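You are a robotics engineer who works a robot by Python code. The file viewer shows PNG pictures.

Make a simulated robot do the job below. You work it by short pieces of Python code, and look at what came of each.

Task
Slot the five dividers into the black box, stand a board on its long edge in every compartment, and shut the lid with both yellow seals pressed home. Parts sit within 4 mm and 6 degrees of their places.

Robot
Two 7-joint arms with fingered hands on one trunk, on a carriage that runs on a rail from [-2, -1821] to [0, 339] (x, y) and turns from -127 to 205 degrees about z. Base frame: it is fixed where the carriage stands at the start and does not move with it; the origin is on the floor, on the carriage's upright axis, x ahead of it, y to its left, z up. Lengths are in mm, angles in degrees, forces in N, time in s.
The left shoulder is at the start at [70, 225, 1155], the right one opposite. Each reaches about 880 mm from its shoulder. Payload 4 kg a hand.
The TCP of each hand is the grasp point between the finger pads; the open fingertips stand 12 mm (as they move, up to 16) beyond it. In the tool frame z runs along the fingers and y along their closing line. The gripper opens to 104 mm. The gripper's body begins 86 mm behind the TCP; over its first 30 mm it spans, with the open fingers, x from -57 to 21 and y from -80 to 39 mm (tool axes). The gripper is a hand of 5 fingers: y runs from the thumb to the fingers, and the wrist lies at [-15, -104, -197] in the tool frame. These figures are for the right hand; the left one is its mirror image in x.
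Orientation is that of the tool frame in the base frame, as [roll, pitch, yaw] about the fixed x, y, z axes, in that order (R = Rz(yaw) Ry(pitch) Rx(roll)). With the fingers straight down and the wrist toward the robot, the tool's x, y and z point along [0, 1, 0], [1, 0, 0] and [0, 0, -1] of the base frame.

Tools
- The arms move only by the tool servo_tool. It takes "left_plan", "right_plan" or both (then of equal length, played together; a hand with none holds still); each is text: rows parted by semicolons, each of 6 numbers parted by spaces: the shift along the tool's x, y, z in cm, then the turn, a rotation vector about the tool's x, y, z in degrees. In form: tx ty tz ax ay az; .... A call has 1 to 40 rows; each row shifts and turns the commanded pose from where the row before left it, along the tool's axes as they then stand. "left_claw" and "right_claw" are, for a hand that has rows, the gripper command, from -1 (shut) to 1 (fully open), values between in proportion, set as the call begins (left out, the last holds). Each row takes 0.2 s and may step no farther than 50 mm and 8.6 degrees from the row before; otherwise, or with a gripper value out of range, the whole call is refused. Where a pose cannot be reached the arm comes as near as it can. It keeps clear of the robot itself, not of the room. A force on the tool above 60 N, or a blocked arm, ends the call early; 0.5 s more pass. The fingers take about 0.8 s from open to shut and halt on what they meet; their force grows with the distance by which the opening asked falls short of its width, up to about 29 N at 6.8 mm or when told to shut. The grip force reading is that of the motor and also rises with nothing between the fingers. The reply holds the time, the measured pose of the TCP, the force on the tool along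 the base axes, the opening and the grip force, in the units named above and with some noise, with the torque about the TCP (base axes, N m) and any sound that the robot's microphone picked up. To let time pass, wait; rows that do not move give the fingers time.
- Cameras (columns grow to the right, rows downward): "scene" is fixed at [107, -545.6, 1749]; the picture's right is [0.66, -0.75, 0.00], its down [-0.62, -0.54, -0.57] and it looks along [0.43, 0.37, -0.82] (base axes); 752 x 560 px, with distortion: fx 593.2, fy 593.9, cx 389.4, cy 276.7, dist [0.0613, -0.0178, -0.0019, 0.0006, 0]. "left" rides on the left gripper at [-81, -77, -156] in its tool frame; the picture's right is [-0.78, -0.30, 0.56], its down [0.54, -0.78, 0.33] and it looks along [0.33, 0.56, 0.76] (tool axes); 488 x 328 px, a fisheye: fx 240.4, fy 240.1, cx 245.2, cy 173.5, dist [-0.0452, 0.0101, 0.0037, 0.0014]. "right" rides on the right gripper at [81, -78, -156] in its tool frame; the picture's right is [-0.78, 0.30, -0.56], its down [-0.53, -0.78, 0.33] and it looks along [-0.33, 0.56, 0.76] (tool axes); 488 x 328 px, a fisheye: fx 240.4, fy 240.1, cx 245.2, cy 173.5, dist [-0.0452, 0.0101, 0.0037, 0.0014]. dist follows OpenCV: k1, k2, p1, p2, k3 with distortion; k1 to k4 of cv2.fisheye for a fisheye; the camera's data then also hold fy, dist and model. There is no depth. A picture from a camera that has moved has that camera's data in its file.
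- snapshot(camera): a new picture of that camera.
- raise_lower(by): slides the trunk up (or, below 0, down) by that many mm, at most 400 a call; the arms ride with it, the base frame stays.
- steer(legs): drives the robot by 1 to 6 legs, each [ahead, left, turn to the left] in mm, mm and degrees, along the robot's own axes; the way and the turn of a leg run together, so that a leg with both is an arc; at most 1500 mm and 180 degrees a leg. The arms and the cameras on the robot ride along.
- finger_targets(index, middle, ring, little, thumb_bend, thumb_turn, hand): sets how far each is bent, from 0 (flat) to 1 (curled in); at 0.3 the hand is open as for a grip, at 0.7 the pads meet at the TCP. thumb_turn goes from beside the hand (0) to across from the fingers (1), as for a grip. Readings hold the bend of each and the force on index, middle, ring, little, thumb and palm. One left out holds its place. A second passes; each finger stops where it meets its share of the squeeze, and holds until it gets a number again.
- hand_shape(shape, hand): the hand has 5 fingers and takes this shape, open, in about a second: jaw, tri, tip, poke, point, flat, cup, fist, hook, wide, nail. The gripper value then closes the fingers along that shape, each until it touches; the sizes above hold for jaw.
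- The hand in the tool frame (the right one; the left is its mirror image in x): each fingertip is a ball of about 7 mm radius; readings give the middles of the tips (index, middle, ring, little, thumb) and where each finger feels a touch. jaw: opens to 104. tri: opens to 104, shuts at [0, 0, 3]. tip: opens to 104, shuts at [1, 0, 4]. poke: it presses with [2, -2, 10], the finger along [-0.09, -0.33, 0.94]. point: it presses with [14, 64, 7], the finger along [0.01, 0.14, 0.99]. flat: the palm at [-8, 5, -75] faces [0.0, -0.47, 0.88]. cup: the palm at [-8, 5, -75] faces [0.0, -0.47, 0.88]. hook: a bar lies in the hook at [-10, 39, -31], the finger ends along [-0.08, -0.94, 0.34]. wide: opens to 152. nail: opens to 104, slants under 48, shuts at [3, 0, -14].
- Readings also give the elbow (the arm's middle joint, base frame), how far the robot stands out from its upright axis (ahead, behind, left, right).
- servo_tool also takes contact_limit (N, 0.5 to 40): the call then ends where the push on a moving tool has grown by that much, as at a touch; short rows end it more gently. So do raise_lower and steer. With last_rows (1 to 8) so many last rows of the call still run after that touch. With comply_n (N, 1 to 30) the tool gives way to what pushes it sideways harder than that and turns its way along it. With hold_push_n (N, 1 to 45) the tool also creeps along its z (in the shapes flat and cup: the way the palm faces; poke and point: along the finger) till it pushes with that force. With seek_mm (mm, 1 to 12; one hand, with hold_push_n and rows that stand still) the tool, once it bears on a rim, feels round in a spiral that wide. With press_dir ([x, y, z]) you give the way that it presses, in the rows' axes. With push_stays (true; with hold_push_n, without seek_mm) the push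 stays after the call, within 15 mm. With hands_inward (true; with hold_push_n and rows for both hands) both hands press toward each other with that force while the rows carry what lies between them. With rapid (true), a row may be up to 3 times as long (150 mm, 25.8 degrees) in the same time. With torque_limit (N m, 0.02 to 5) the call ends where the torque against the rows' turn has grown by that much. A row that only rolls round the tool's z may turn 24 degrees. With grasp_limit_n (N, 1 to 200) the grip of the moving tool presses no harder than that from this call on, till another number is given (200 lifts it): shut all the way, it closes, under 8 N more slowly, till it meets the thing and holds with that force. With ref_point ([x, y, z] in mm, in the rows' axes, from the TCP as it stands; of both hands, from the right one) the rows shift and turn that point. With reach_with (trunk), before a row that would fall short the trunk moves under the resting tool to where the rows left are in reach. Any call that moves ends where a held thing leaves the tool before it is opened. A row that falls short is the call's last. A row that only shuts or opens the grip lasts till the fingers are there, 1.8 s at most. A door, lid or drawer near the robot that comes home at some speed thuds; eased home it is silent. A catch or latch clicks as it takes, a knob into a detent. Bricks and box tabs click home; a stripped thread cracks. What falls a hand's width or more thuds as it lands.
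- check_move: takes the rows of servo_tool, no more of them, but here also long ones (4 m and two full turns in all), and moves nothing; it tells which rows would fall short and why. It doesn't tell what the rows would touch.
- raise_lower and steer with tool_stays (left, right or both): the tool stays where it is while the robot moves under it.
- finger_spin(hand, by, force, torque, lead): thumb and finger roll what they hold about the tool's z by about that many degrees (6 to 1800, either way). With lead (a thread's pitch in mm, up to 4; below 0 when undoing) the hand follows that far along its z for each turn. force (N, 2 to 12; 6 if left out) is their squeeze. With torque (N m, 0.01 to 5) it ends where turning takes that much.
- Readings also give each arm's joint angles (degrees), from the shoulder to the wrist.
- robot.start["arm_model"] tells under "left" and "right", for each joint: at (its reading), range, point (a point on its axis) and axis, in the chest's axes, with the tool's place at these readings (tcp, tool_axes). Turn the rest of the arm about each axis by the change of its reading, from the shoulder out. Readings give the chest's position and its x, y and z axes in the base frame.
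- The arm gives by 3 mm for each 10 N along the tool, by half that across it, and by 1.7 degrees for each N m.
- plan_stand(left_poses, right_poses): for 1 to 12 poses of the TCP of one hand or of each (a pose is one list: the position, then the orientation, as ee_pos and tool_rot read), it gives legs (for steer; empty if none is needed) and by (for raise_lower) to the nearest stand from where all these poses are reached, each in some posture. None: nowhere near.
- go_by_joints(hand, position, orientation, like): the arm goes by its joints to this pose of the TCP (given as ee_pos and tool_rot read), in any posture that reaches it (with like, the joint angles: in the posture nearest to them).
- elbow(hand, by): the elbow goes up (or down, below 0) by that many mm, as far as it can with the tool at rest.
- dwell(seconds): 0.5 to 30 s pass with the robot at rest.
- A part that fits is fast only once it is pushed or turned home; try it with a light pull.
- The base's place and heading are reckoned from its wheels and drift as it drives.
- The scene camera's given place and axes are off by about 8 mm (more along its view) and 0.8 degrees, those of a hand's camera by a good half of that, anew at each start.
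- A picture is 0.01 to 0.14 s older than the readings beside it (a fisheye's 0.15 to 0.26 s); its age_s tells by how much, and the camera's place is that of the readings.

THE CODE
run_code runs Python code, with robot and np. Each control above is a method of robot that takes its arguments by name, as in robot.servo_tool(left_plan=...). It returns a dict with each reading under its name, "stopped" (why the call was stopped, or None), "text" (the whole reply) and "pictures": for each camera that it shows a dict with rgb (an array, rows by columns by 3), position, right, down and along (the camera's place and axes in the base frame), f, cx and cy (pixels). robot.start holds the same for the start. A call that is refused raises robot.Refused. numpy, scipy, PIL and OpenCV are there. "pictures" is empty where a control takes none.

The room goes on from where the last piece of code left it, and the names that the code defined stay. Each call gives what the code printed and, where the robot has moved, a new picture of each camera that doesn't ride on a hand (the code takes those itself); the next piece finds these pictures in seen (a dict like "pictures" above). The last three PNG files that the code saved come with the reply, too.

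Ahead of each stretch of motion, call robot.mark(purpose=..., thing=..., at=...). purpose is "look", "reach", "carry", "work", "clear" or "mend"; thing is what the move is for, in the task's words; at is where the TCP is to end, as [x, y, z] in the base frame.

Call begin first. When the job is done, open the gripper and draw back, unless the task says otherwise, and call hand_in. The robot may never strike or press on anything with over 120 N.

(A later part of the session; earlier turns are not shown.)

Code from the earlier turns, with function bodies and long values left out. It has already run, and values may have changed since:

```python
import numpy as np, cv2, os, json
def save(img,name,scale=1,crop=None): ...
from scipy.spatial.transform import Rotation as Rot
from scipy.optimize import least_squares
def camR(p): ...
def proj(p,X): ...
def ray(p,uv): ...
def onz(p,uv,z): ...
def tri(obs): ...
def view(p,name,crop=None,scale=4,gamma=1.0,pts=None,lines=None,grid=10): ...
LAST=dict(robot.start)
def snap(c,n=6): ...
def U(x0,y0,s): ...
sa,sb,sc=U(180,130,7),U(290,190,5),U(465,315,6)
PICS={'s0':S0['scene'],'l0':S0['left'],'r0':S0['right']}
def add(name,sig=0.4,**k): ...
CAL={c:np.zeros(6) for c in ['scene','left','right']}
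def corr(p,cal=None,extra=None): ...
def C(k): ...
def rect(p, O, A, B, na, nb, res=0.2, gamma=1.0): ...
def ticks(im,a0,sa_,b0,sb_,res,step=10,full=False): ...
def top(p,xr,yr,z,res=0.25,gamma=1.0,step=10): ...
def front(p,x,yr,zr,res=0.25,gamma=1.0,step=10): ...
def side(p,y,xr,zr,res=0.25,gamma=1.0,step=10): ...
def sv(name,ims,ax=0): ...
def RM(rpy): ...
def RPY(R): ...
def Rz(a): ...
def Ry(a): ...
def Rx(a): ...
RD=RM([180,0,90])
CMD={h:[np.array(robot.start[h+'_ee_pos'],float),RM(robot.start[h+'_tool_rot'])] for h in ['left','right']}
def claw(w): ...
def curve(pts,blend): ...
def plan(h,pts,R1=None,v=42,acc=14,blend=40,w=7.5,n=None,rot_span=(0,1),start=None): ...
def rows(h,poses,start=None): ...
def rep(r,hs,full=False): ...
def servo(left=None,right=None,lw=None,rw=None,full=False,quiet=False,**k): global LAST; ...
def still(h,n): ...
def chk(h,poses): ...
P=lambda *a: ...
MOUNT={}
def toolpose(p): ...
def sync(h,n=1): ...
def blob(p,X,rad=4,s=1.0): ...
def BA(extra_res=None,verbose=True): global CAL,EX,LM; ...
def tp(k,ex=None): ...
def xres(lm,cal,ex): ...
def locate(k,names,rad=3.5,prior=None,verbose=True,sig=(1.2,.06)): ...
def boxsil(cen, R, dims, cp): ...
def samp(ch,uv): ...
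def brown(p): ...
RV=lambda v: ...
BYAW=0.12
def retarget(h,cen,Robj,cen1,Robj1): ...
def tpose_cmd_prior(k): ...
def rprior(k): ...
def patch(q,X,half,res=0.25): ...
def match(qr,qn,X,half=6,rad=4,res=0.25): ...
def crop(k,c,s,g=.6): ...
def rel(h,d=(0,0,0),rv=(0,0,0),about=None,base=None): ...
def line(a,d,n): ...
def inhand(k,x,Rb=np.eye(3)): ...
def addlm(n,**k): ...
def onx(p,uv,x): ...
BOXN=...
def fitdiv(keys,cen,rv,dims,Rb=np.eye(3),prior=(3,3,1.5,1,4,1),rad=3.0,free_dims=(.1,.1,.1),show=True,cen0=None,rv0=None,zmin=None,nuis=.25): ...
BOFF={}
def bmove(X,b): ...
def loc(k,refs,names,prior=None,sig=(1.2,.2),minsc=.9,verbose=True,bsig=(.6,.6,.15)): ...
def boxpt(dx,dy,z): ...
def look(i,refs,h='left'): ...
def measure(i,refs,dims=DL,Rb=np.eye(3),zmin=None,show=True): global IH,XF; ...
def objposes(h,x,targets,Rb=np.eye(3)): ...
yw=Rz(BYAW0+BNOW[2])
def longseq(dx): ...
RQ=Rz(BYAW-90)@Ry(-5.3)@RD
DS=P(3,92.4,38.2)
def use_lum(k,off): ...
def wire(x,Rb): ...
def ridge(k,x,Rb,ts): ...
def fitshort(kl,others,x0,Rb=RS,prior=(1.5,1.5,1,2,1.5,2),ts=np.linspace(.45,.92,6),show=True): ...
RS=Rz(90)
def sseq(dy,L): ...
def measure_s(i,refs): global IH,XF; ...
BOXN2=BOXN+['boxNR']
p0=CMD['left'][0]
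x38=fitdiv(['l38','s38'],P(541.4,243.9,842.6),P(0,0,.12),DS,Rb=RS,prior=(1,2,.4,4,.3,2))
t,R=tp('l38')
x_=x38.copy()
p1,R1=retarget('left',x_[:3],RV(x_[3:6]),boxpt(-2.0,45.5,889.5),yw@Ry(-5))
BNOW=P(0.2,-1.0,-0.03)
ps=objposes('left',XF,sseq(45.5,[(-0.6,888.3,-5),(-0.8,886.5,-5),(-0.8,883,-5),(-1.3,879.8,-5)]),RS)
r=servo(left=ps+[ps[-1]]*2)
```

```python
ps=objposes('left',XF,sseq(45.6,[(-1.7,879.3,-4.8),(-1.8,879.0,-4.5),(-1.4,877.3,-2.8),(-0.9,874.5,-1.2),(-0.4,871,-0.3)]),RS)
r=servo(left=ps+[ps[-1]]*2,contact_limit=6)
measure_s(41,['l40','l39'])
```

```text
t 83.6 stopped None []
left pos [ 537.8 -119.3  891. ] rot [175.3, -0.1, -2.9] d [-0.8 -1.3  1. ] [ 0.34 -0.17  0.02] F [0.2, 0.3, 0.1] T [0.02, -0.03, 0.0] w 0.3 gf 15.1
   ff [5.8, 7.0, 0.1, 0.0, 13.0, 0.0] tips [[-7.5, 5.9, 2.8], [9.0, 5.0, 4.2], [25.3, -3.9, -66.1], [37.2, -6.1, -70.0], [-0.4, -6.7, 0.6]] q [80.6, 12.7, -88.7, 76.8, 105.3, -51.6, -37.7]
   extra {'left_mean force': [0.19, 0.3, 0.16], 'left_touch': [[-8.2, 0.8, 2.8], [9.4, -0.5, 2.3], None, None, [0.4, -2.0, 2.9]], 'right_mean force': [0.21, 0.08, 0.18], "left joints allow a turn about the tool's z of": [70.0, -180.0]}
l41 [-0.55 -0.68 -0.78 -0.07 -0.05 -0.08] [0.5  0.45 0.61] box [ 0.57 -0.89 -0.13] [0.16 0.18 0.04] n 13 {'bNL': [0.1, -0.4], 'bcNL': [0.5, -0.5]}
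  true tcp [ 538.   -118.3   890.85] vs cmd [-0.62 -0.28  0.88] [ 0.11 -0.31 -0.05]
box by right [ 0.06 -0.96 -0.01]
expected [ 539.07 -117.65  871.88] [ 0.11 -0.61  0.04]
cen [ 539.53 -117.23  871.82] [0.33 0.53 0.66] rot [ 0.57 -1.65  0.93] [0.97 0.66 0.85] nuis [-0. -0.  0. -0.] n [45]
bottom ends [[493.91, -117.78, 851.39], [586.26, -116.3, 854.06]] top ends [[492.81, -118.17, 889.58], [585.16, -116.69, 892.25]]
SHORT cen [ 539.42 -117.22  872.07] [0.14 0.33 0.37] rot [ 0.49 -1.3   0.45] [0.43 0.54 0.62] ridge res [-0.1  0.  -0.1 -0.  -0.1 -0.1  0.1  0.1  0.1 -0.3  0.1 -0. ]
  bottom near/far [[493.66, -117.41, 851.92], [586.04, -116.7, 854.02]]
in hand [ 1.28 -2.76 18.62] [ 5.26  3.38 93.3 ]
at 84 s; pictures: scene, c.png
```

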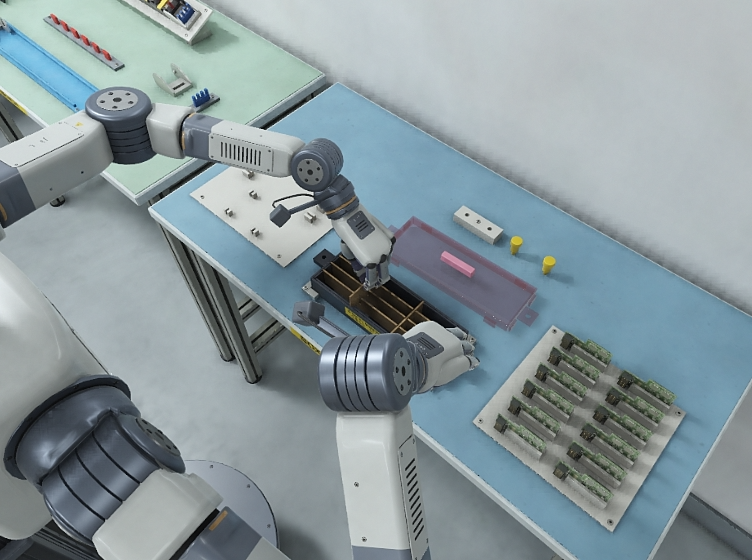

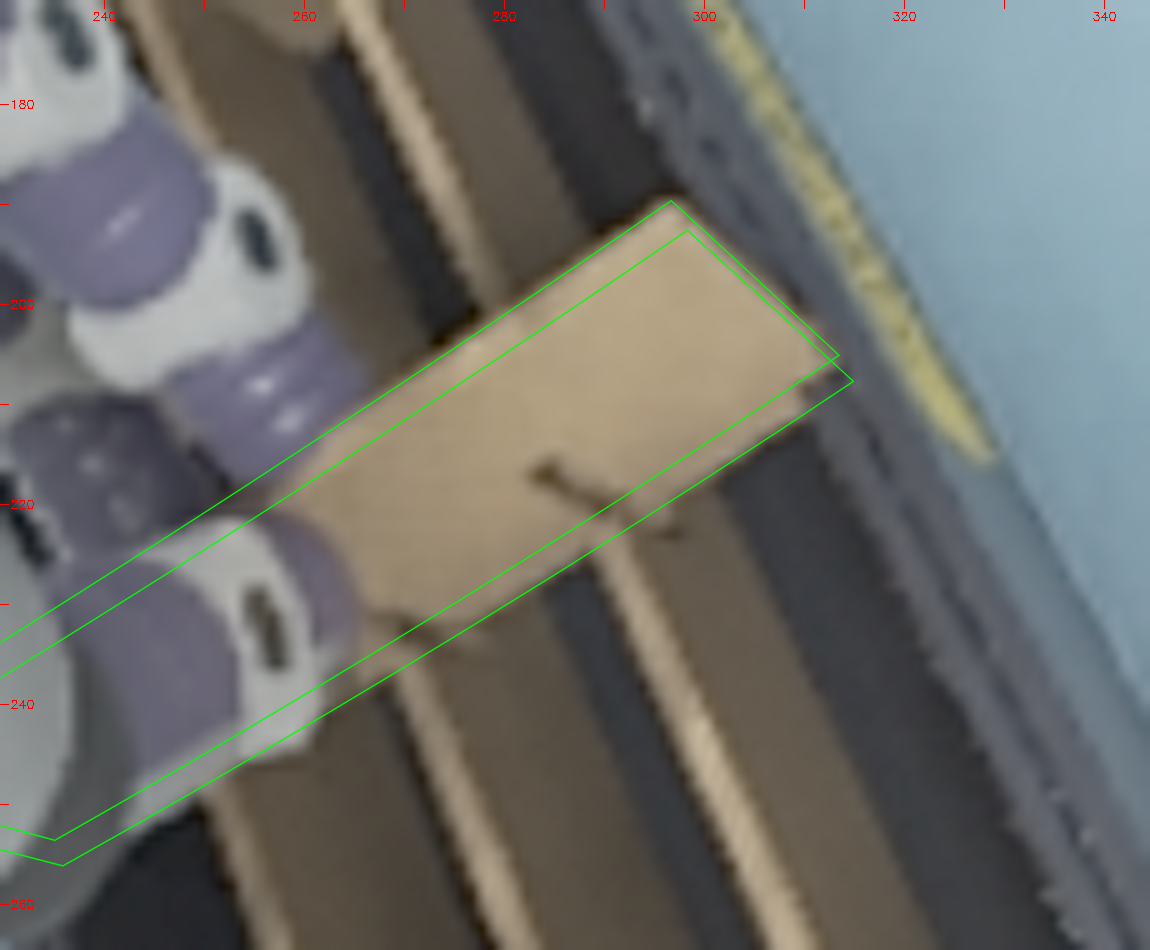

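```python
ps=objposes('left',XF,sseq(45.6,[(0,867,-0.6),(0,862,-0.2),(0,857.5,0)]),RS)
r=servo(left=ps,contact_limit=5)
if not r['stopped']:
    robot.mark(purpose='clear',thing='second short divider',at=[540,-117,900])
    r=servo(left=still('left',1),lw=9)
PICS['l42']=snap('left',3); loc('l42',['l41','l39'],BOXN2); PICS['r42']=snap('right',3); loc('r42',['r0'],BOXN,verbose=False); PICS['s42']=snap('scene',12)
view(C('l42'),'c.png',(220,150,360,275),7,.6)
view(C('s42'),'a.png',(545,440,665,520),12,.8)
view(C('l4'),'b.png',(365,0,488,120),10,.8)
```

```text
t 84.7 stopped None []
left pos [ 538.7 -118.2  875.2] rot [174.7, 1.1, -3.3] d [-0.3  0.1 -1.1] [0.2  0.06 0.03] F [0.0, 0.5, 0.0] T [0.0, -0.03, 0.01] w 0.3 gf 15.2
   ff [6.1, 7.0, 0.0, 0.0, 13.2, 0.0] tips [[-7.5, 5.9, 2.8], [9.0, 5.0, 4.2], [25.3, -3.9, -66.1], [37.2, -6.1, -70.0], [-0.4, -6.7, 0.6]] q [78.4, 12.1, -88.0, 74.3, 106.3, -52.1, -40.7]
   extra {'left_touch': [[-7.8, 1.5, 2.8], [8.9, -0.3, 2.3], None, None, [0.5, -1.8, 2.7]], "left joints allow a turn about the tool's z of": [60.0, -170.0]}
t 86.0 stopped None []
left pos [ 538.6 -118.2  875.5] rot [174.7, 1.0, -3.4] d [-0.4  0.1 -0.8] [ 0.19 -0.04 -0.07] F [0.3, -0.3, 1.0] T [-0.03, -0.02, 0.0] w 8.9 gf 0.1
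   ff [0.0, 0.0, 0.1, 0.0, 0.0, 0.1] tips [[-7.8, 11.5, 4.5], [8.7, 11.7, 4.0], [24.5, -6.0, -59.6], [37.4, -7.4, -65.4], [-0.7, -11.8, 2.9]] q [78.4, 12.1, -88.0, 74.4, 106.3, -52.1, -40.7]
   extra {'left_mean force': [0.04, -0.08, -0.06], 'right_mean force': [0.07, 0.19, 0.07], "left joints allow a turn about the tool's z of": [60.0, -170.0]}
l42 [-1.06 -0.89  0.87  0.17 -0.13 -0.09] [0.51 0.36 0.51] box [ 0.89 -0.69 -0.15] [0.16 0.19 0.05] n 14 {'boxFR': [-0.6, 0.8], 'bcNL': [0.5, 0.3], 'labR': [0.6, 1.3]}
  true tcp [ 539.43 -118.24  875.87] vs cmd [ 0.45  0.06 -0.45] [ 0.29 -0.04 -0.12]
at 86 s; pictures: scene, c.png, a.png, b.png
```

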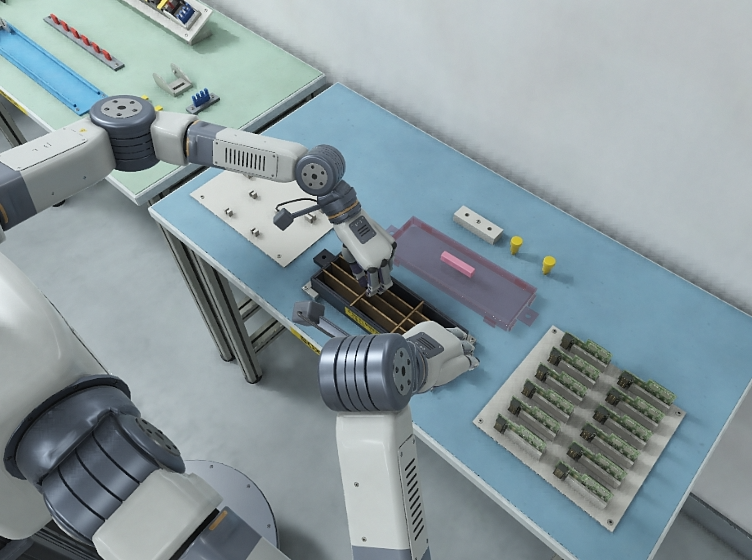

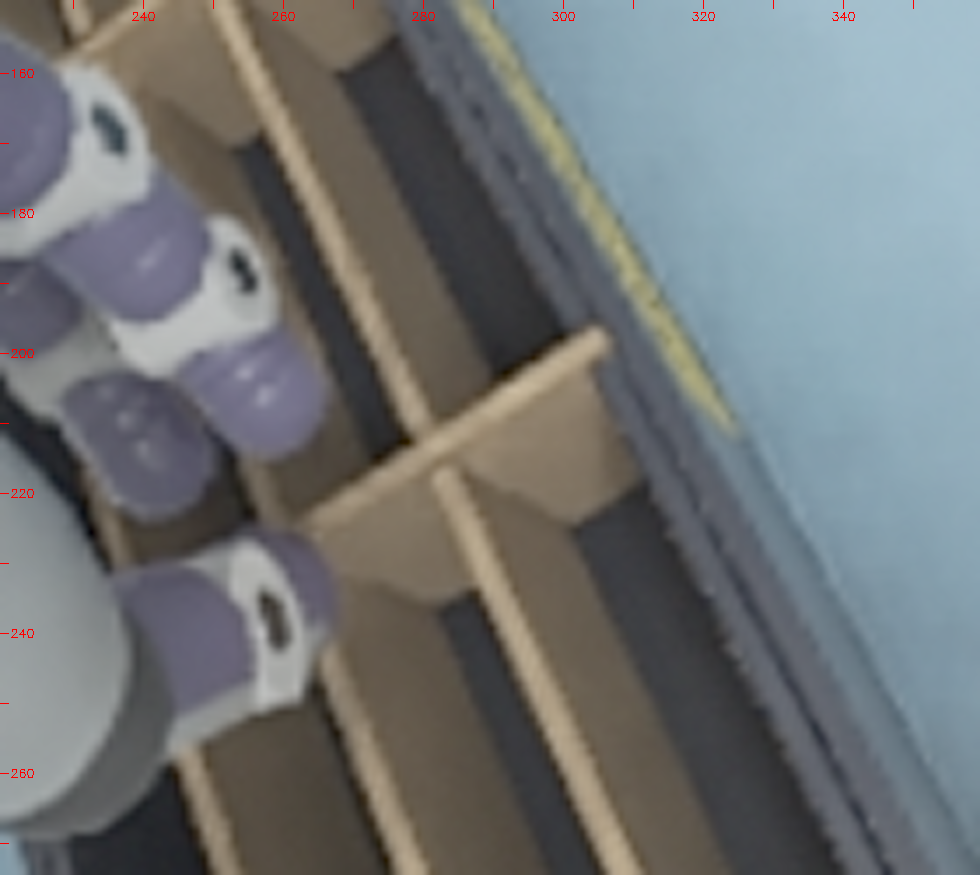

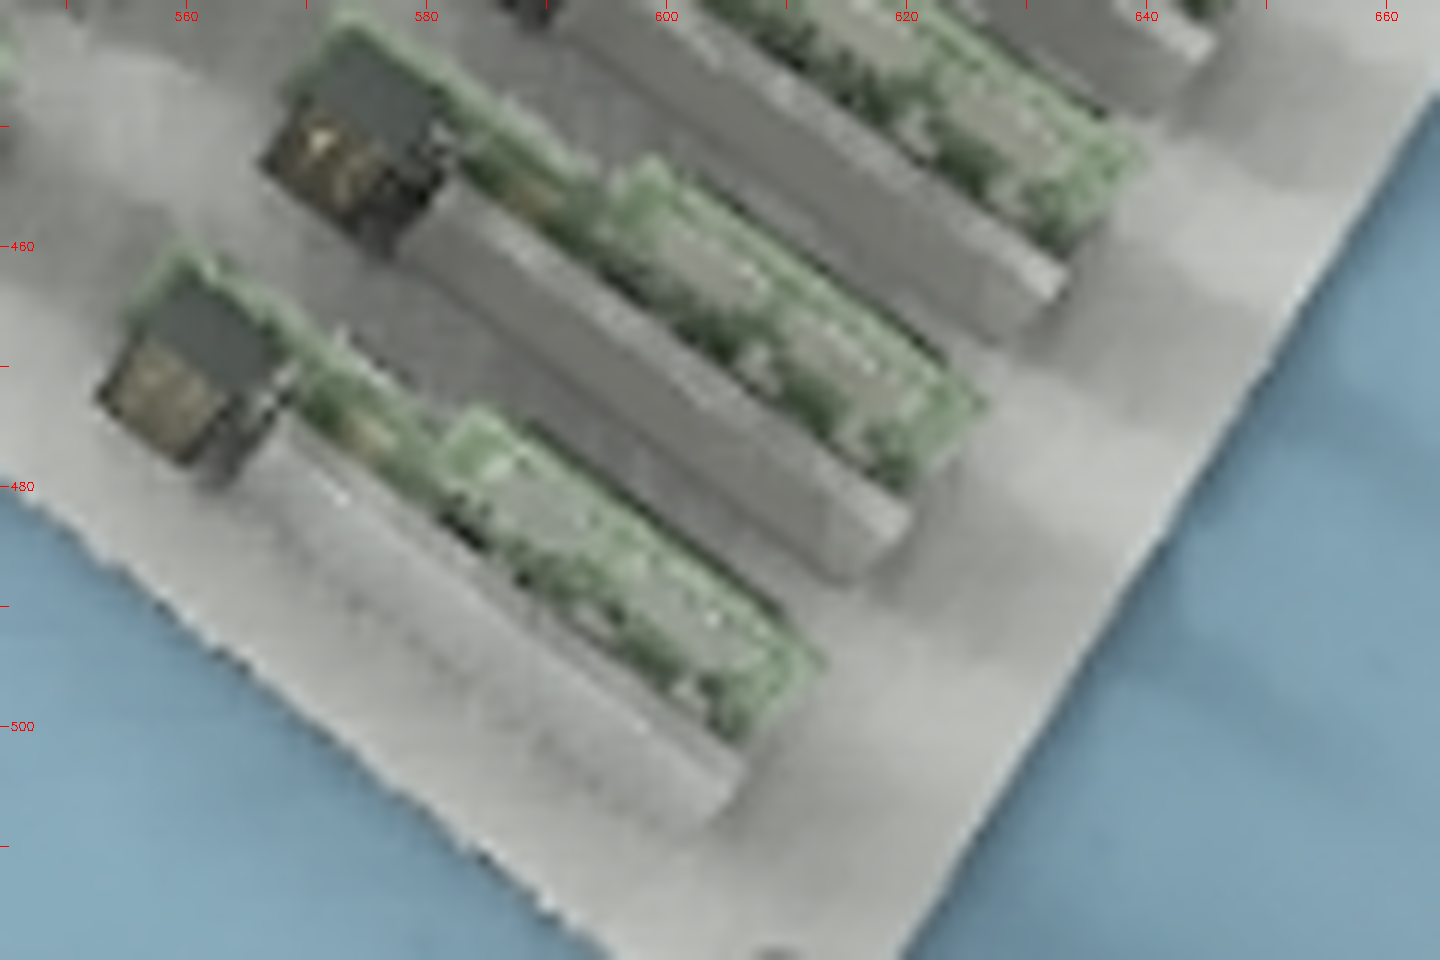

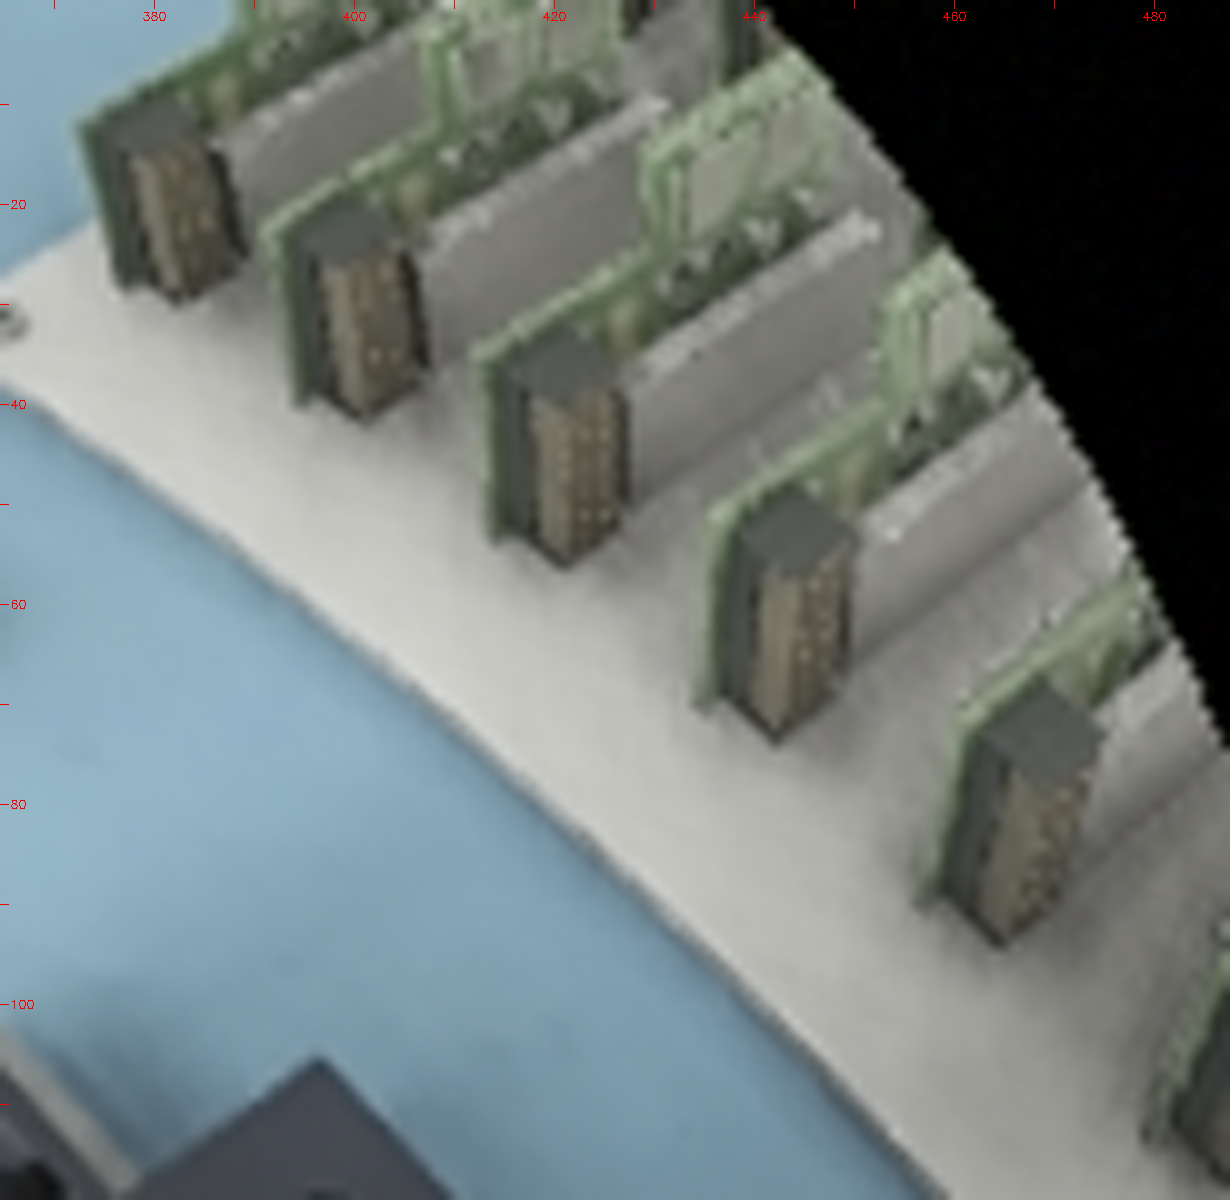

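```python
e4=U(365,0,10)
for nm,a,b in [('sh5',(80,122),(606,100)),('sh4',(266,230),(531,190)),('sh3',(474,353),(455,285)),('sh2',(710,514),(374,383)),('sh1',(960,712),(290,483)),('tabL3',(646,148),(584,338)),('tabR3',(795,48),(740,451))]:
    X,e=tri([(C('l4'),np.array(e4(*a))),(C('s0'),np.array(sc(*b)))]); print(nm,X.round(1),e)
sv('a.png',[front(C(k),629,(-530,-420),(810,890),0.13,0.8,5) for k in ['s42','l4','l15','l24']][:2],1)
sv('b.png',[top(C(k),(560,650),(-470,-420),856,0.13,0.8,5) for k in ['s42','l4','l34','r0']],1)
sv('c.png',[top(C(k),(490,730),(-640,-420),873,0.2,0.8,10) for k in ['s42']],1)
```

```text
sh5 [ 703.5 -430.9  856.5] [array([0.2, 0.1]), array([ 0. , -0.2])]
sh4 [ 664.5 -430.7  855.5] [array([0.1, 0. ]), array([ 0. , -0.1])]
sh3 [ 624.8 -431.1  856.1] [array([0.2, 0.2]), array([ 0.1, -0.2])]
sh2 [ 584.2 -431.1  856.8] [array([0.1, 0.1]), array([ 0.1, -0.1])]
sh1 [ 544.  -430.8  857.5] [array([0., 0.]), array([ 0., -0.])]
tabL3 [ 623.1 -468.2  874. ] [array([-0.1, -0.1]), array([-0. ,  0.1])]
tabR3 [ 628.7 -515.3  866.5] [array([1.2, 1. ]), array([ 0.5, -1.2])]
at 86 s; pictures: a.png, b.png, c.png
```

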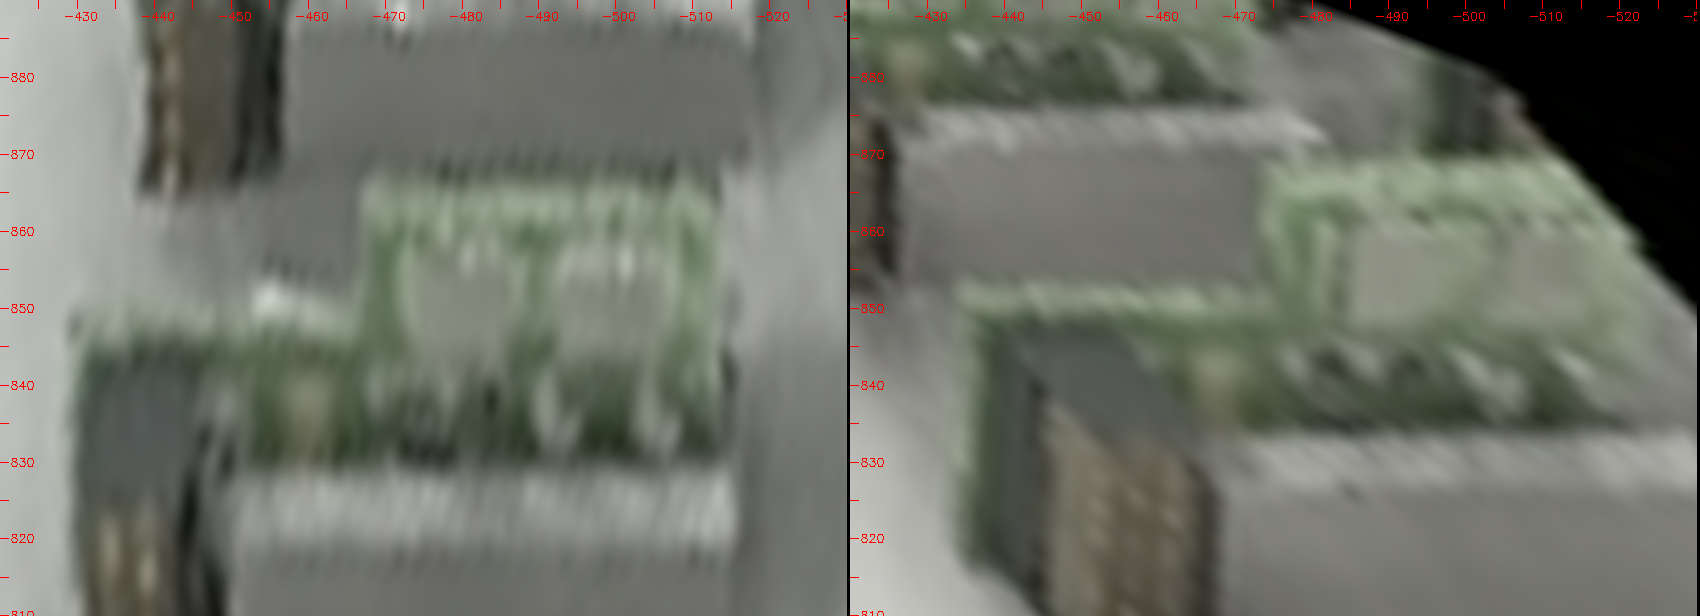

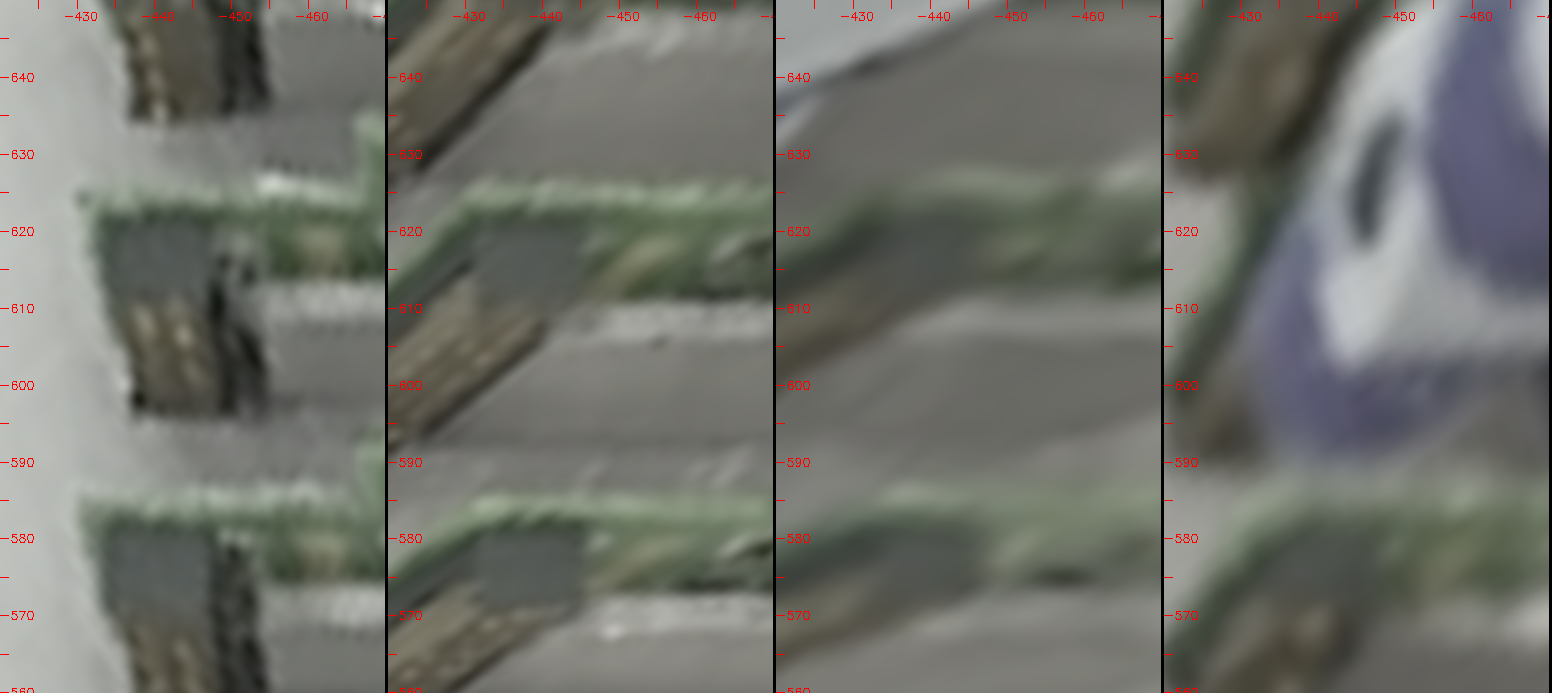

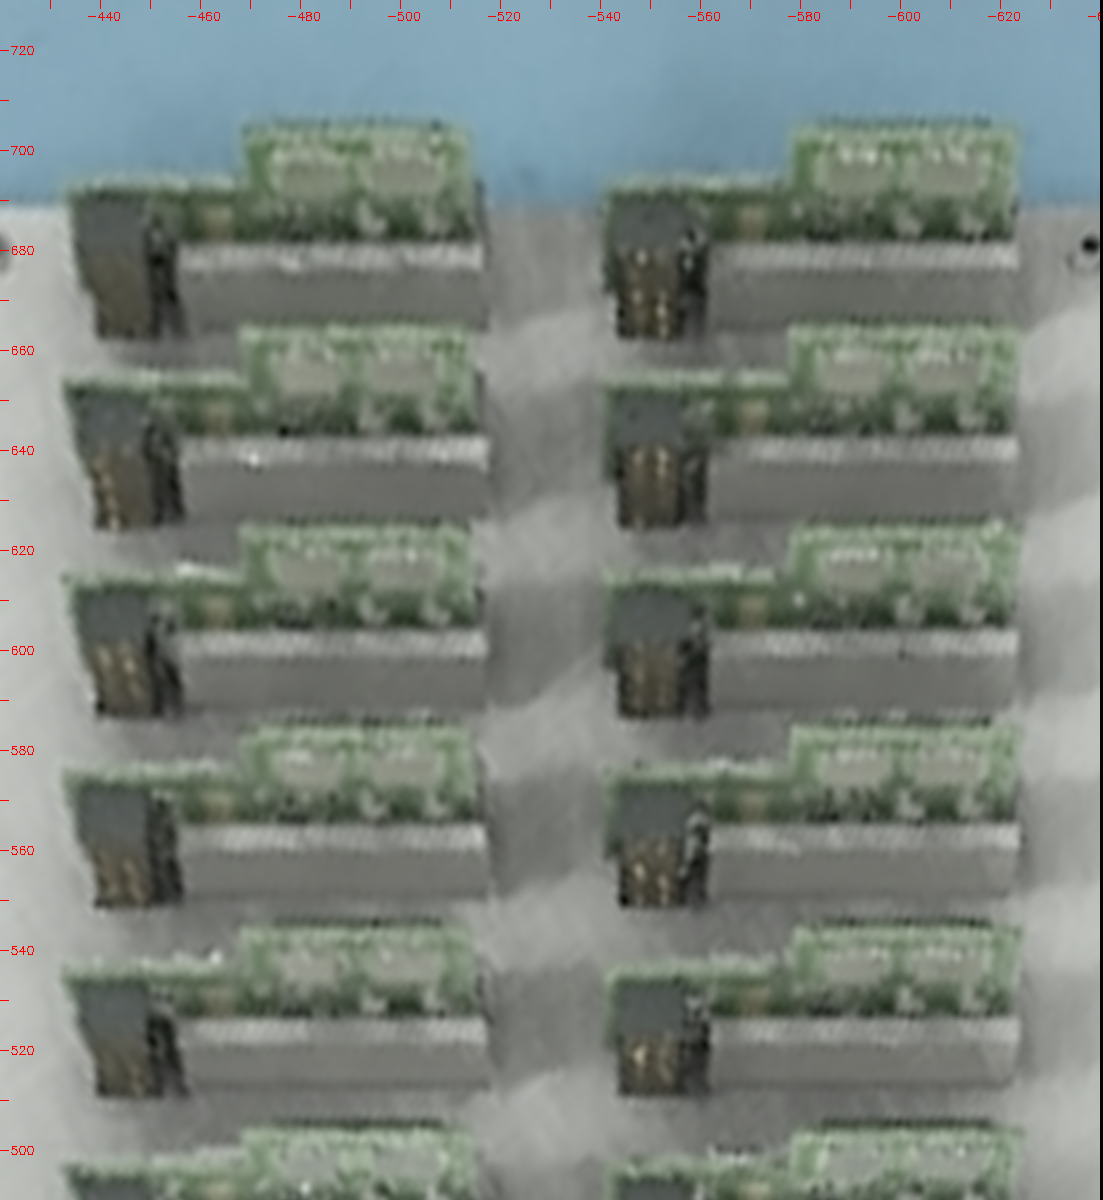

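```python
for nm,a in [('pcb bottom',(702,712))]:
    print(nm,onx(C('l4'),e4(*a),584.2))
def ony(p,uv,y):
    d=ray(p,uv); t=(y-p['position'][1])/d[:,1]; return p['position']+d*t[:,None]
for nm,a in [('conn top front left',(777,570)),('conn bottom front left',(778,745)),('conn top back left',(736,530)),('conn bot back left',(718,692))]:
    print(nm,ony(C('l4'),e4(*a),-432.8).round(1))
RB=Rz(BYAW)@Ry(-5)@RD
poses=[list(p)+list(RPY(RB)) for p in [(504,-490,870),(504,-600,870),(704,-600,870),(704,-490,870),(513,-91,870),(579,-91,870),(513,-274,870),(704,-200,860),(813,-254,850),(812,-327,850),(539,-5,900)]]
r=robot.plan_stand(right_poses=poses); print(r['text'])
def FK(h,q,dz=0):
    m=robot.start['arm_model'][h]; T=np.eye(4); pts=[]
    for a0,a,pt,ax in zip(m['at'],q,m['point'],m['axis']):
        ax=np.array(ax)/np.linalg.norm(ax); Rj=Rot.from_rotvec(ax*np.radians(a-a0)).as_matrix(); J=np.eye(4); J[:3,:3]=Rj; J[:3,3]=np.array(pt)-Rj@np.array(pt)
        pts.append(T[:3,:3]@np.array(pt)+T[:3,3]+[0,0,1155+dz]); T=T@J
    return T[:3,:3]@np.array(m['tcp'])+T[:3,3]+[0,0,1155+dz],T[:3,:3]@np.array(m['tool_axes']).T,pts
print(FK('left',LAST['left_joint angles'])[0],LAST['left_ee_pos'])
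def IK(h,p,R,q0,dz=0,w=0.02):
    rg=np.array(robot.start['arm_model'][h]['range']); q0=np.clip(np.array(q0,float),rg[:,0]+1.1,rg[:,1]-1.1)
    def f(q):
        t,Q,_=FK(h,q,dz); return np.r_[t-p,5*np.degrees(Rot.from_matrix(Q@R.T).as_rotvec()),w*(q-q0)]
    s=least_squares(f,q0,bounds=(rg[:,0]+1,rg[:,1]-1)); return s.x,np.linalg.norm(s.fun[:6])
for q0 in [LAST['right_joint angles'],[60,50,-60,100,50,-70,60],[60,50,70,100,-50,-70,-60]]:
    print('seed',q0)
    for p in poses:
        q,e=IK('right',np.array(p[:3]),RB,q0); print(p[:3],q.round(0),round(e,1),FK('right',q)[2][3].round(0))
```

```text
pcb bottom [[ 584.2        -430.44407638  822.23782428]]
conn top front left [[ 574.6 -432.8  854.1]]
conn bottom front left [[ 572.3 -432.8  825. ]]
conn top back left [[ 581.4 -432.8  855.5]]
conn bot back left [[ 583.3 -432.8  825.3]]
legs: [[-0.1, -75.9, 0.0], [0.0, 0.0, 30.0]]
by: 0.0
[ 539.00946868 -118.38360997  878.71414182] [538.6, -118.2, 875.5]
seed [11.7, 70.1, 25.1, 138.2, -103.3, 102.2, -141.8]
[504, -490, 870] [  -8.   63.   14.  106. -121.   59. -171.] 0.0 [  67. -531. 1006.]
[504, -600, 870] [ -65.   87.   49.   92. -101.   32. -171.] 28.2 [  74. -565. 1143.]
[704, -600, 870] [ -65.  127.   22.   65.  -66.   11. -171.] 68.6 [ 268. -493. 1227.]
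[704, -490, 870] [  87.   57. -103.   62.  -91.   33. -171.] 6.7 [ 269. -501. 1138.]
[513, -91, 870] [  42.   30.  -55.  122. -163.   96. -119.] 0.0 [ 281. -382.  939.]
[579, -91, 870] [  43.   25.  -49.  109. -163.   90. -128.] 0.0 [ 295. -354.  935.]
[513, -274, 870] [  16.   44.  -16.  125. -151.   83. -146.] 0.0 [ 155. -458.  922.]
[704, -200, 860] [  45.   21.  -30.   82. -160.   74. -155.] 0.0 [ 307. -339.  939.]
[813, -254, 850] [  63.   14.  -31.   40. -152.   55. -171.] 0.0 [ 373. -300. 1019.]
[812, -327, 850] [  73.   26.  -69.   34. -115.   43. -171.] 0.2 [ 372. -358. 1072.]
[539, -5, 900] [  52.   16.  -61.  111. -163.  101. -116.] 0.0 [ 337. -303.  959.]
seed [60, 50, -60, 100, 50, -70, 60]
[504, -490, 870] [ 52.  91. -69. 106.  67. -33.  27.] 0.0 [  83. -565. 1154.]
[504, -600, 870] [ 53.  92. -71.  86. 100. -31. -11.] 0.0 [  81. -565. 1155.]
[704, -600, 870] [ 67.  46. -40.  27.  76. -52. -34.] 0.1 [ 303. -460. 1073.]
[704, -490, 870] [ 60.  53. -53.  60.  69. -49.   0.] 0.0 [ 263. -489. 1058.]
[513, -91, 870] [ 57.  37. -72. 122.  25. -90.  74.] 0.0 [ 312. -413. 1006.]
[579, -91, 870] [ 61.  34. -71. 109.  28. -83.  69.] 0.0 [ 329. -397. 1016.]
[513, -274, 870] [ 51.  68. -64. 125.  36. -65.  62.] 0.0 [ 185. -534. 1071.]
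[704, -200, 860] [ 64.  36. -68.  82.  39. -62.  48.] 0.0 [ 330. -412. 1038.]
[813, -254, 850] [ 71.  22. -65.  40.  52. -47.  20.] 0.0 [ 378. -333. 1059.]
[812, -327, 850] [ 71.  25. -60.  34.  58. -46.   7.] 0.0 [ 371. -354. 1061.]
[539, -5, 900] [ 65.  21. -75. 111.  28. -96.  77.] 0.0 [ 366. -330. 1022.]
seed [60, 50, 70, 100, -50, -70, -60]
[504, -490, 870] [  59.   -9.   77.  106.  -19. -101.  -80.] 0.0 [ 364. -193.  985.]
[504, -600, 870] [ 64.   9.  82.  86. -21. -98. -84.] 0.0 [ 371. -298. 1013.]
[704, -600, 870] [ 76.  24.  79.  26. -34. -61. -61.] 0.0 [ 364. -382. 1087.]
[704, -490, 870] [ 70.   1.  74.  60. -29. -71. -62.] 0.0 [ 392. -248. 1046.]
[513, -91, 870] [ 116.  -22.  146.  116.  -50.  -65. -113.] 162.2 [ 363. -108. 1283.]
[579, -91, 870] [113. -22. 146.  94. -62. -50. -92.] 146.8 [ 371. -108. 1264.]
[513, -274, 870] [ 120.  -22.  146.  123.  -39.  -54. -125.] 17.9 [ 355. -108. 1301.]
[704, -200, 860] [ 44. -22.  27.  82. -21. -74. -23.] 0.0 [ 302. -106.  936.]
[813, -254, 850] [ 72. -14.  67.  40. -45. -50. -31.] 0.0 [ 390. -162. 1058.]
[812, -327, 850] [ 74.  -5.  70.  34. -42. -50. -36.] 0.0 [ 398. -214. 1065.]
[539, -5, 900] [115. -22. 146.  93. -69. -58. -85.] 223.8 [ 366. -108. 1275.]
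at 86 s; pictures: scene
```

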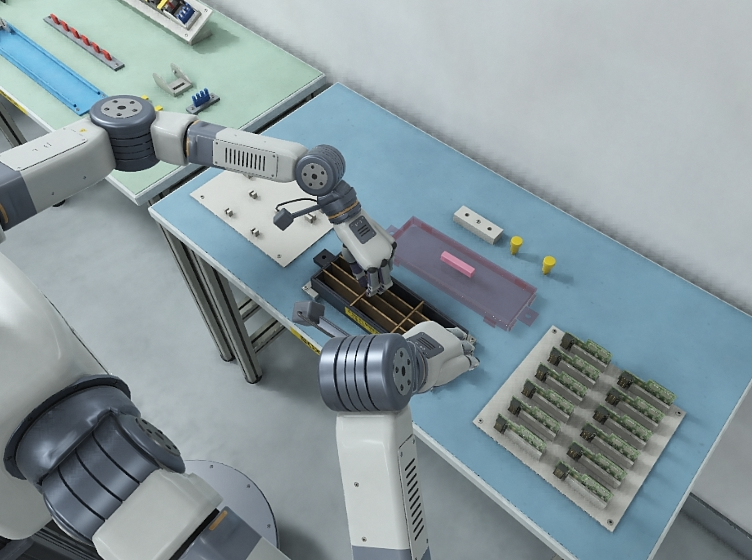

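```python
t,R=tp('l42'); CMD['left']=[t,R]
robot.mark(purpose='clear',thing='second short divider',at=[530,150,960])
servo(left=plan('left',[P(t[0],t[1],925),P(530,150,960)],Rz(-90)@RD,v=42,acc=12,blend=30,rot_span=(.1,1)))
q0=np.array(LAST['right_joint angles'])
for tgt in [P(504.2,-490.5,960),P(504.2,-490.5,930)]:
  for seed in [[52,91,-69,106,67,-33,27],[35,75,-35,106,45,-50,35],[20,60,0,106,20,-70,0]]:
    q1,e=IK('right',tgt,RB,seed,w=0.05); print(tgt,q1.round(0),round(e,2))
    print([FK('right',q0+(q1-q0)*u)[0].round(0).tolist() for u in np.linspace(0,1,9)])
PICS['s43']=snap('scene'); view(PICS['s43'],'a.png',(290,220,480,370),6,.7)
```

```text
t 88.5 stopped None []
left pos [529.9 151.5 959.7] rot [179.7, 0.3, -0.2] d [-0.1  1.5 -0.3] [-0.3  0.3 -0.2] F [-0.5, -0.4, 0.5] T [0.0, 0.02, -0.01] w 9.2 gf 0.0
   ff [0.1, 0.0, 0.0, 0.0, 0.0, 0.1] tips [[-7.8, 11.5, 4.5], [8.7, 11.7, 4.0], [25.6, -7.0, -55.7], [37.2, -8.1, -62.3], [-0.7, -11.8, 2.9]] q [86.2, 49.2, -83.7, 94.7, 115.4, -67.9, -49.4]
   extra {"left joints allow a turn about the tool's z of": [130.0, -200.0]}
[ 504.2 -490.5  960. ] [ 58.  94. -61. 108.  78. -46.  20.] 0.02
[[382.0, -354.0, 1065.0], [375.0, -245.0, 1085.0], [367.0, -173.0, 1153.0], [400.0, -161.0, 1238.0], [479.0, -209.0, 1288.0], [566.0, -299.0, 1266.0], [609.0, -397.0, 1176.0], [584.0, -468.0, 1057.0], [504.0, -490.0, 960.0]]
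[ 504.2 -490.5  960. ] [ 36.  96. -41. 108.  79. -43.  21.] 0.07
[[382.0, -354.0, 1065.0], [373.0, -249.0, 1082.0], [366.0, -180.0, 1148.0], [400.0, -169.0, 1231.0], [478.0, -217.0, 1279.0], [563.0, -305.0, 1255.0], [605.0, -399.0, 1166.0], [581.0, -466.0, 1052.0], [504.0, -490.0, 960.0]]
[ 504.2 -490.5  960. ] [ 11.  51.  22. 108.  55. -87.   1.] 0.04
[[382.0, -354.0, 1065.0], [396.0, -247.0, 1116.0], [395.0, -201.0, 1228.0], [411.0, -250.0, 1345.0], [457.0, -371.0, 1399.0], [518.0, -501.0, 1350.0], [561.0, -573.0, 1218.0], [559.0, -561.0, 1067.0], [504.0, -490.0, 960.0]]
[ 504.2 -490.5  930. ] [ 56.  94. -64. 108.  75. -41.  22.] 0.02
[[382.0, -354.0, 1065.0], [375.0, -246.0, 1080.0], [367.0, -175.0, 1142.0], [401.0, -160.0, 1220.0], [480.0, -204.0, 1264.0], [566.0, -289.0, 1239.0], [609.0, -386.0, 1147.0], [584.0, -460.0, 1029.0], [504.0, -490.0, 930.0]]
[ 504.2 -490.5  930. ] [ 33.  95. -43. 108.  76. -39.  23.] 0.07
[[382.0, -354.0, 1065.0], [373.0, -251.0, 1078.0], [366.0, -182.0, 1137.0], [401.0, -169.0, 1214.0], [479.0, -213.0, 1256.0], [563.0, -296.0, 1229.0], [605.0, -388.0, 1138.0], [581.0, -460.0, 1024.0], [504.0, -490.0, 930.0]]
[ 504.2 -490.5  930. ] [  7.  49.  22. 108.  53. -83.  -0.] 0.04
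[[382.0, -354.0, 1065.0], [396.0, -248.0, 1112.0], [397.0, -202.0, 1219.0], [416.0, -249.0, 1332.0], [464.0, -368.0, 1382.0], [524.0, -497.0, 1331.0], [565.0, -571.0, 1197.0], [560.0, -561.0, 1042.0], [504.0, -490.0, 930.0]]
at 89 s; pictures: scene, a.png
```

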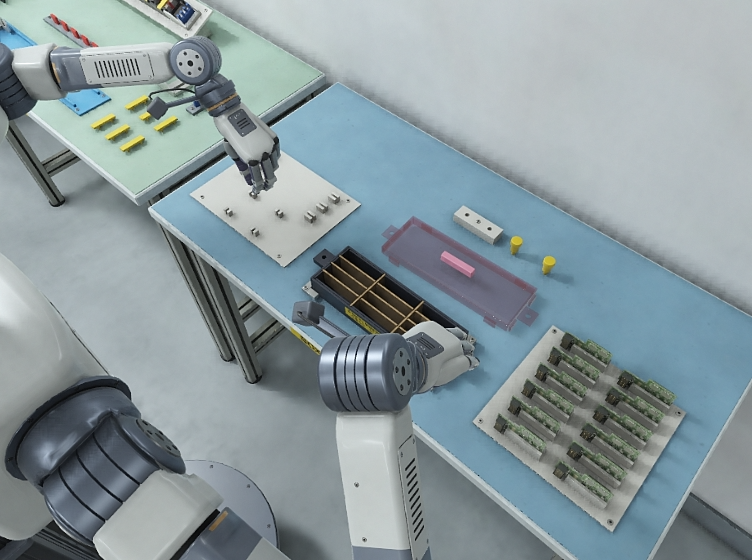

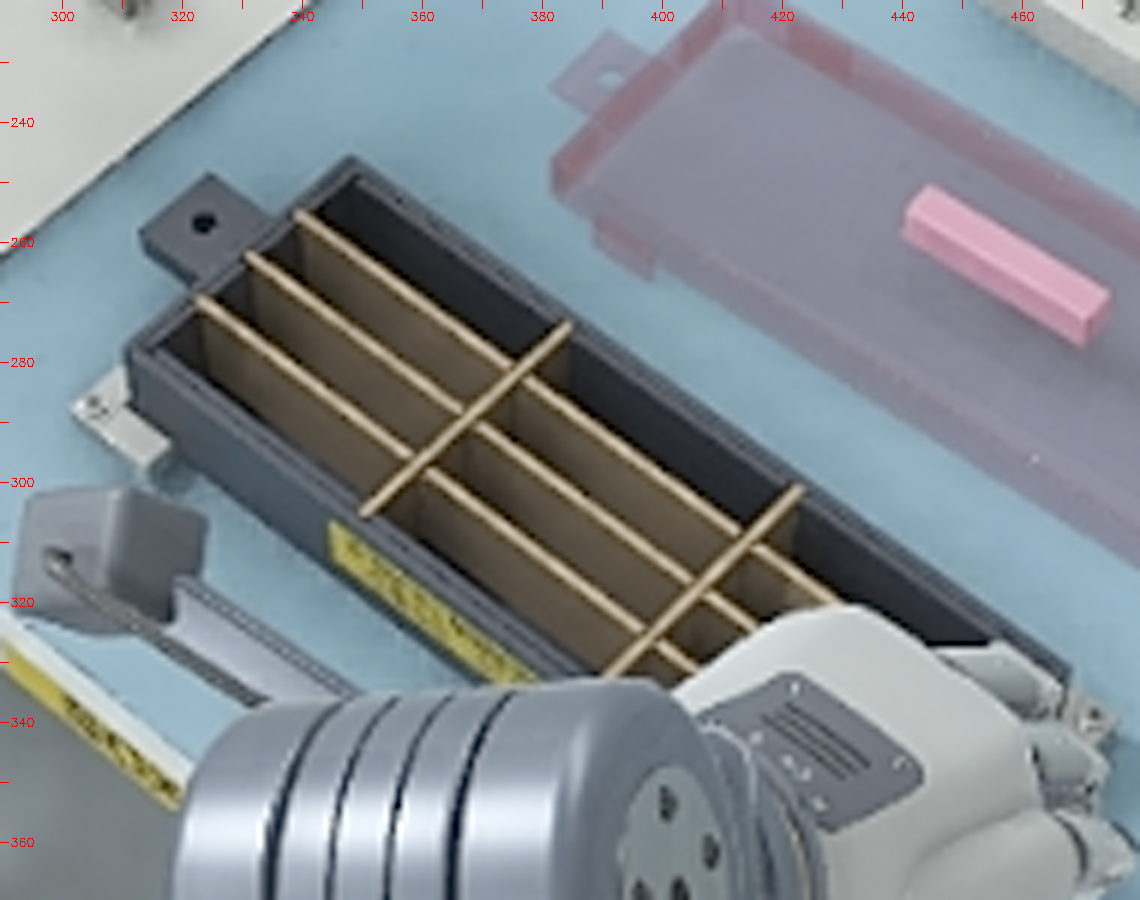

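```python
robot.mark(purpose='reach',thing='first board',at=[504,-490,870])
r=robot.hand_shape(shape='tri',hand='right'); LAST.update(r)
try:
    r=robot.go_by_joints(hand='right',position=[504.2,-490.5,935],orientation=[float(v) for v in RPY(RB)],like=[45,90,-55,108,72,-42,24]); LAST.update(r)
    CMD['right']=[P(504.2,-490.5,935),RB.copy()]; rep(r,['right']); print(r['right_elbow'],r['chest position'],r['robot x, y, heading'])
except robot.Refused as e: print('refused',e)
```

```text
t 96.0 stopped None []
right pos [ 504.6 -490.5  936.4] rot [174.9, 0.1, 90.1] d [0.4 0.  1.4] [-0.1  -0.1  -0.02] F [0.5, 0.2, -0.5] T [0.0, 0.01, -0.01] w 101.8 gf 0.1
   ff [0.0, 0.0, 0.1, 0.1, 0.0, 0.0] tips [[8.7, 58.2, 2.8], [-8.4, 59.0, 4.5], [-25.4, -8.0, -55.4], [-36.3, -8.6, -62.1], [0.1, -61.2, 2.1]] q [39.3, 95.0, -46.5, 107.9, 77.1, -41.7, 21.6]
[70.5, -563.4, 1166.2] [-0.9, 0.4, 1145.1] [-1.3, 0.2, 0.1]
at 96 s; pictures: scene
```

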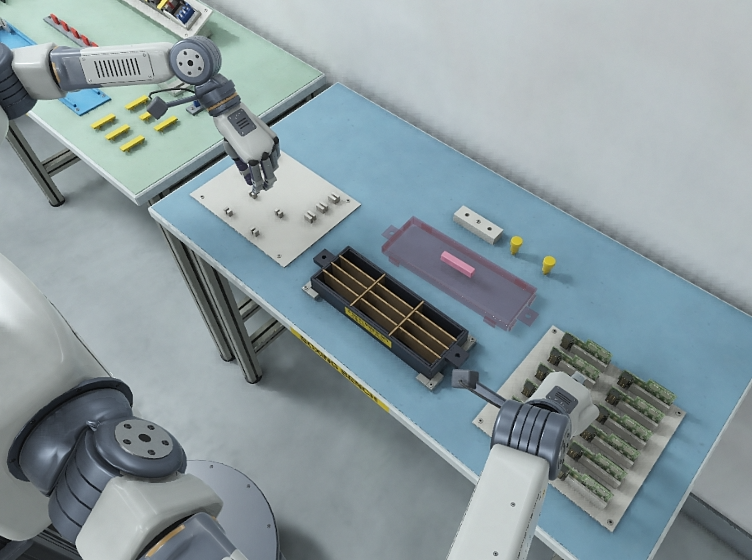

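```python
PICS['r44']=snap('right',8); PICS['l44']=snap('left',6); PICS['s44']=snap('scene',6)
print(PICS['r44'].get('age_s'), toolpose(PICS['r44'])[0], PICS['r44']['ee'])
view(PICS['r44'],'a.png',scale=3,gamma=.7)
view(PICS['l44'],'b.png',scale=2,gamma=.7)
view(PICS['s44'],'c.png',scale=2,gamma=.8)
print(CAL, MOUNT)
```

```text
0.191 [ 505.1432028  -491.09375779  934.74746246] [ 504.6 -490.5  936.4]
{'scene': array([ 2.07188891,  1.37038838,  0.66139667,  0.94089654, -0.10023477, -0.27506167]), 'left': array([-3.75968058, -2.22979169, -3.98734309,  0.20241764, -0.01373373,  0.04336878]), 'right': array([-1.43064075, -3.85155621,  2.75688803, -0.31936085, -0.14444616,  0.50141578])} {'left': (array([ -81.37131055,  -76.49770825, -155.5656789 ]), array([[-0.77640222, -0.29558941,  0.5566206 ],
       [ 0.53423272, -0.77722823,  0.33243297],
       [ 0.33435758,  0.55546663,  0.76135526]])), 'right': (array([  81.50786918,  -77.50815039, -156.19184961]), array([[-0.77587788,  0.29608199, -0.55708974],
       [-0.53508066, -0.77663303,  0.33246026],
       [-0.33421879,  0.5560365 ,  0.76100013]]))}
at 96 s; pictures: a.png, b.png, c.png
```

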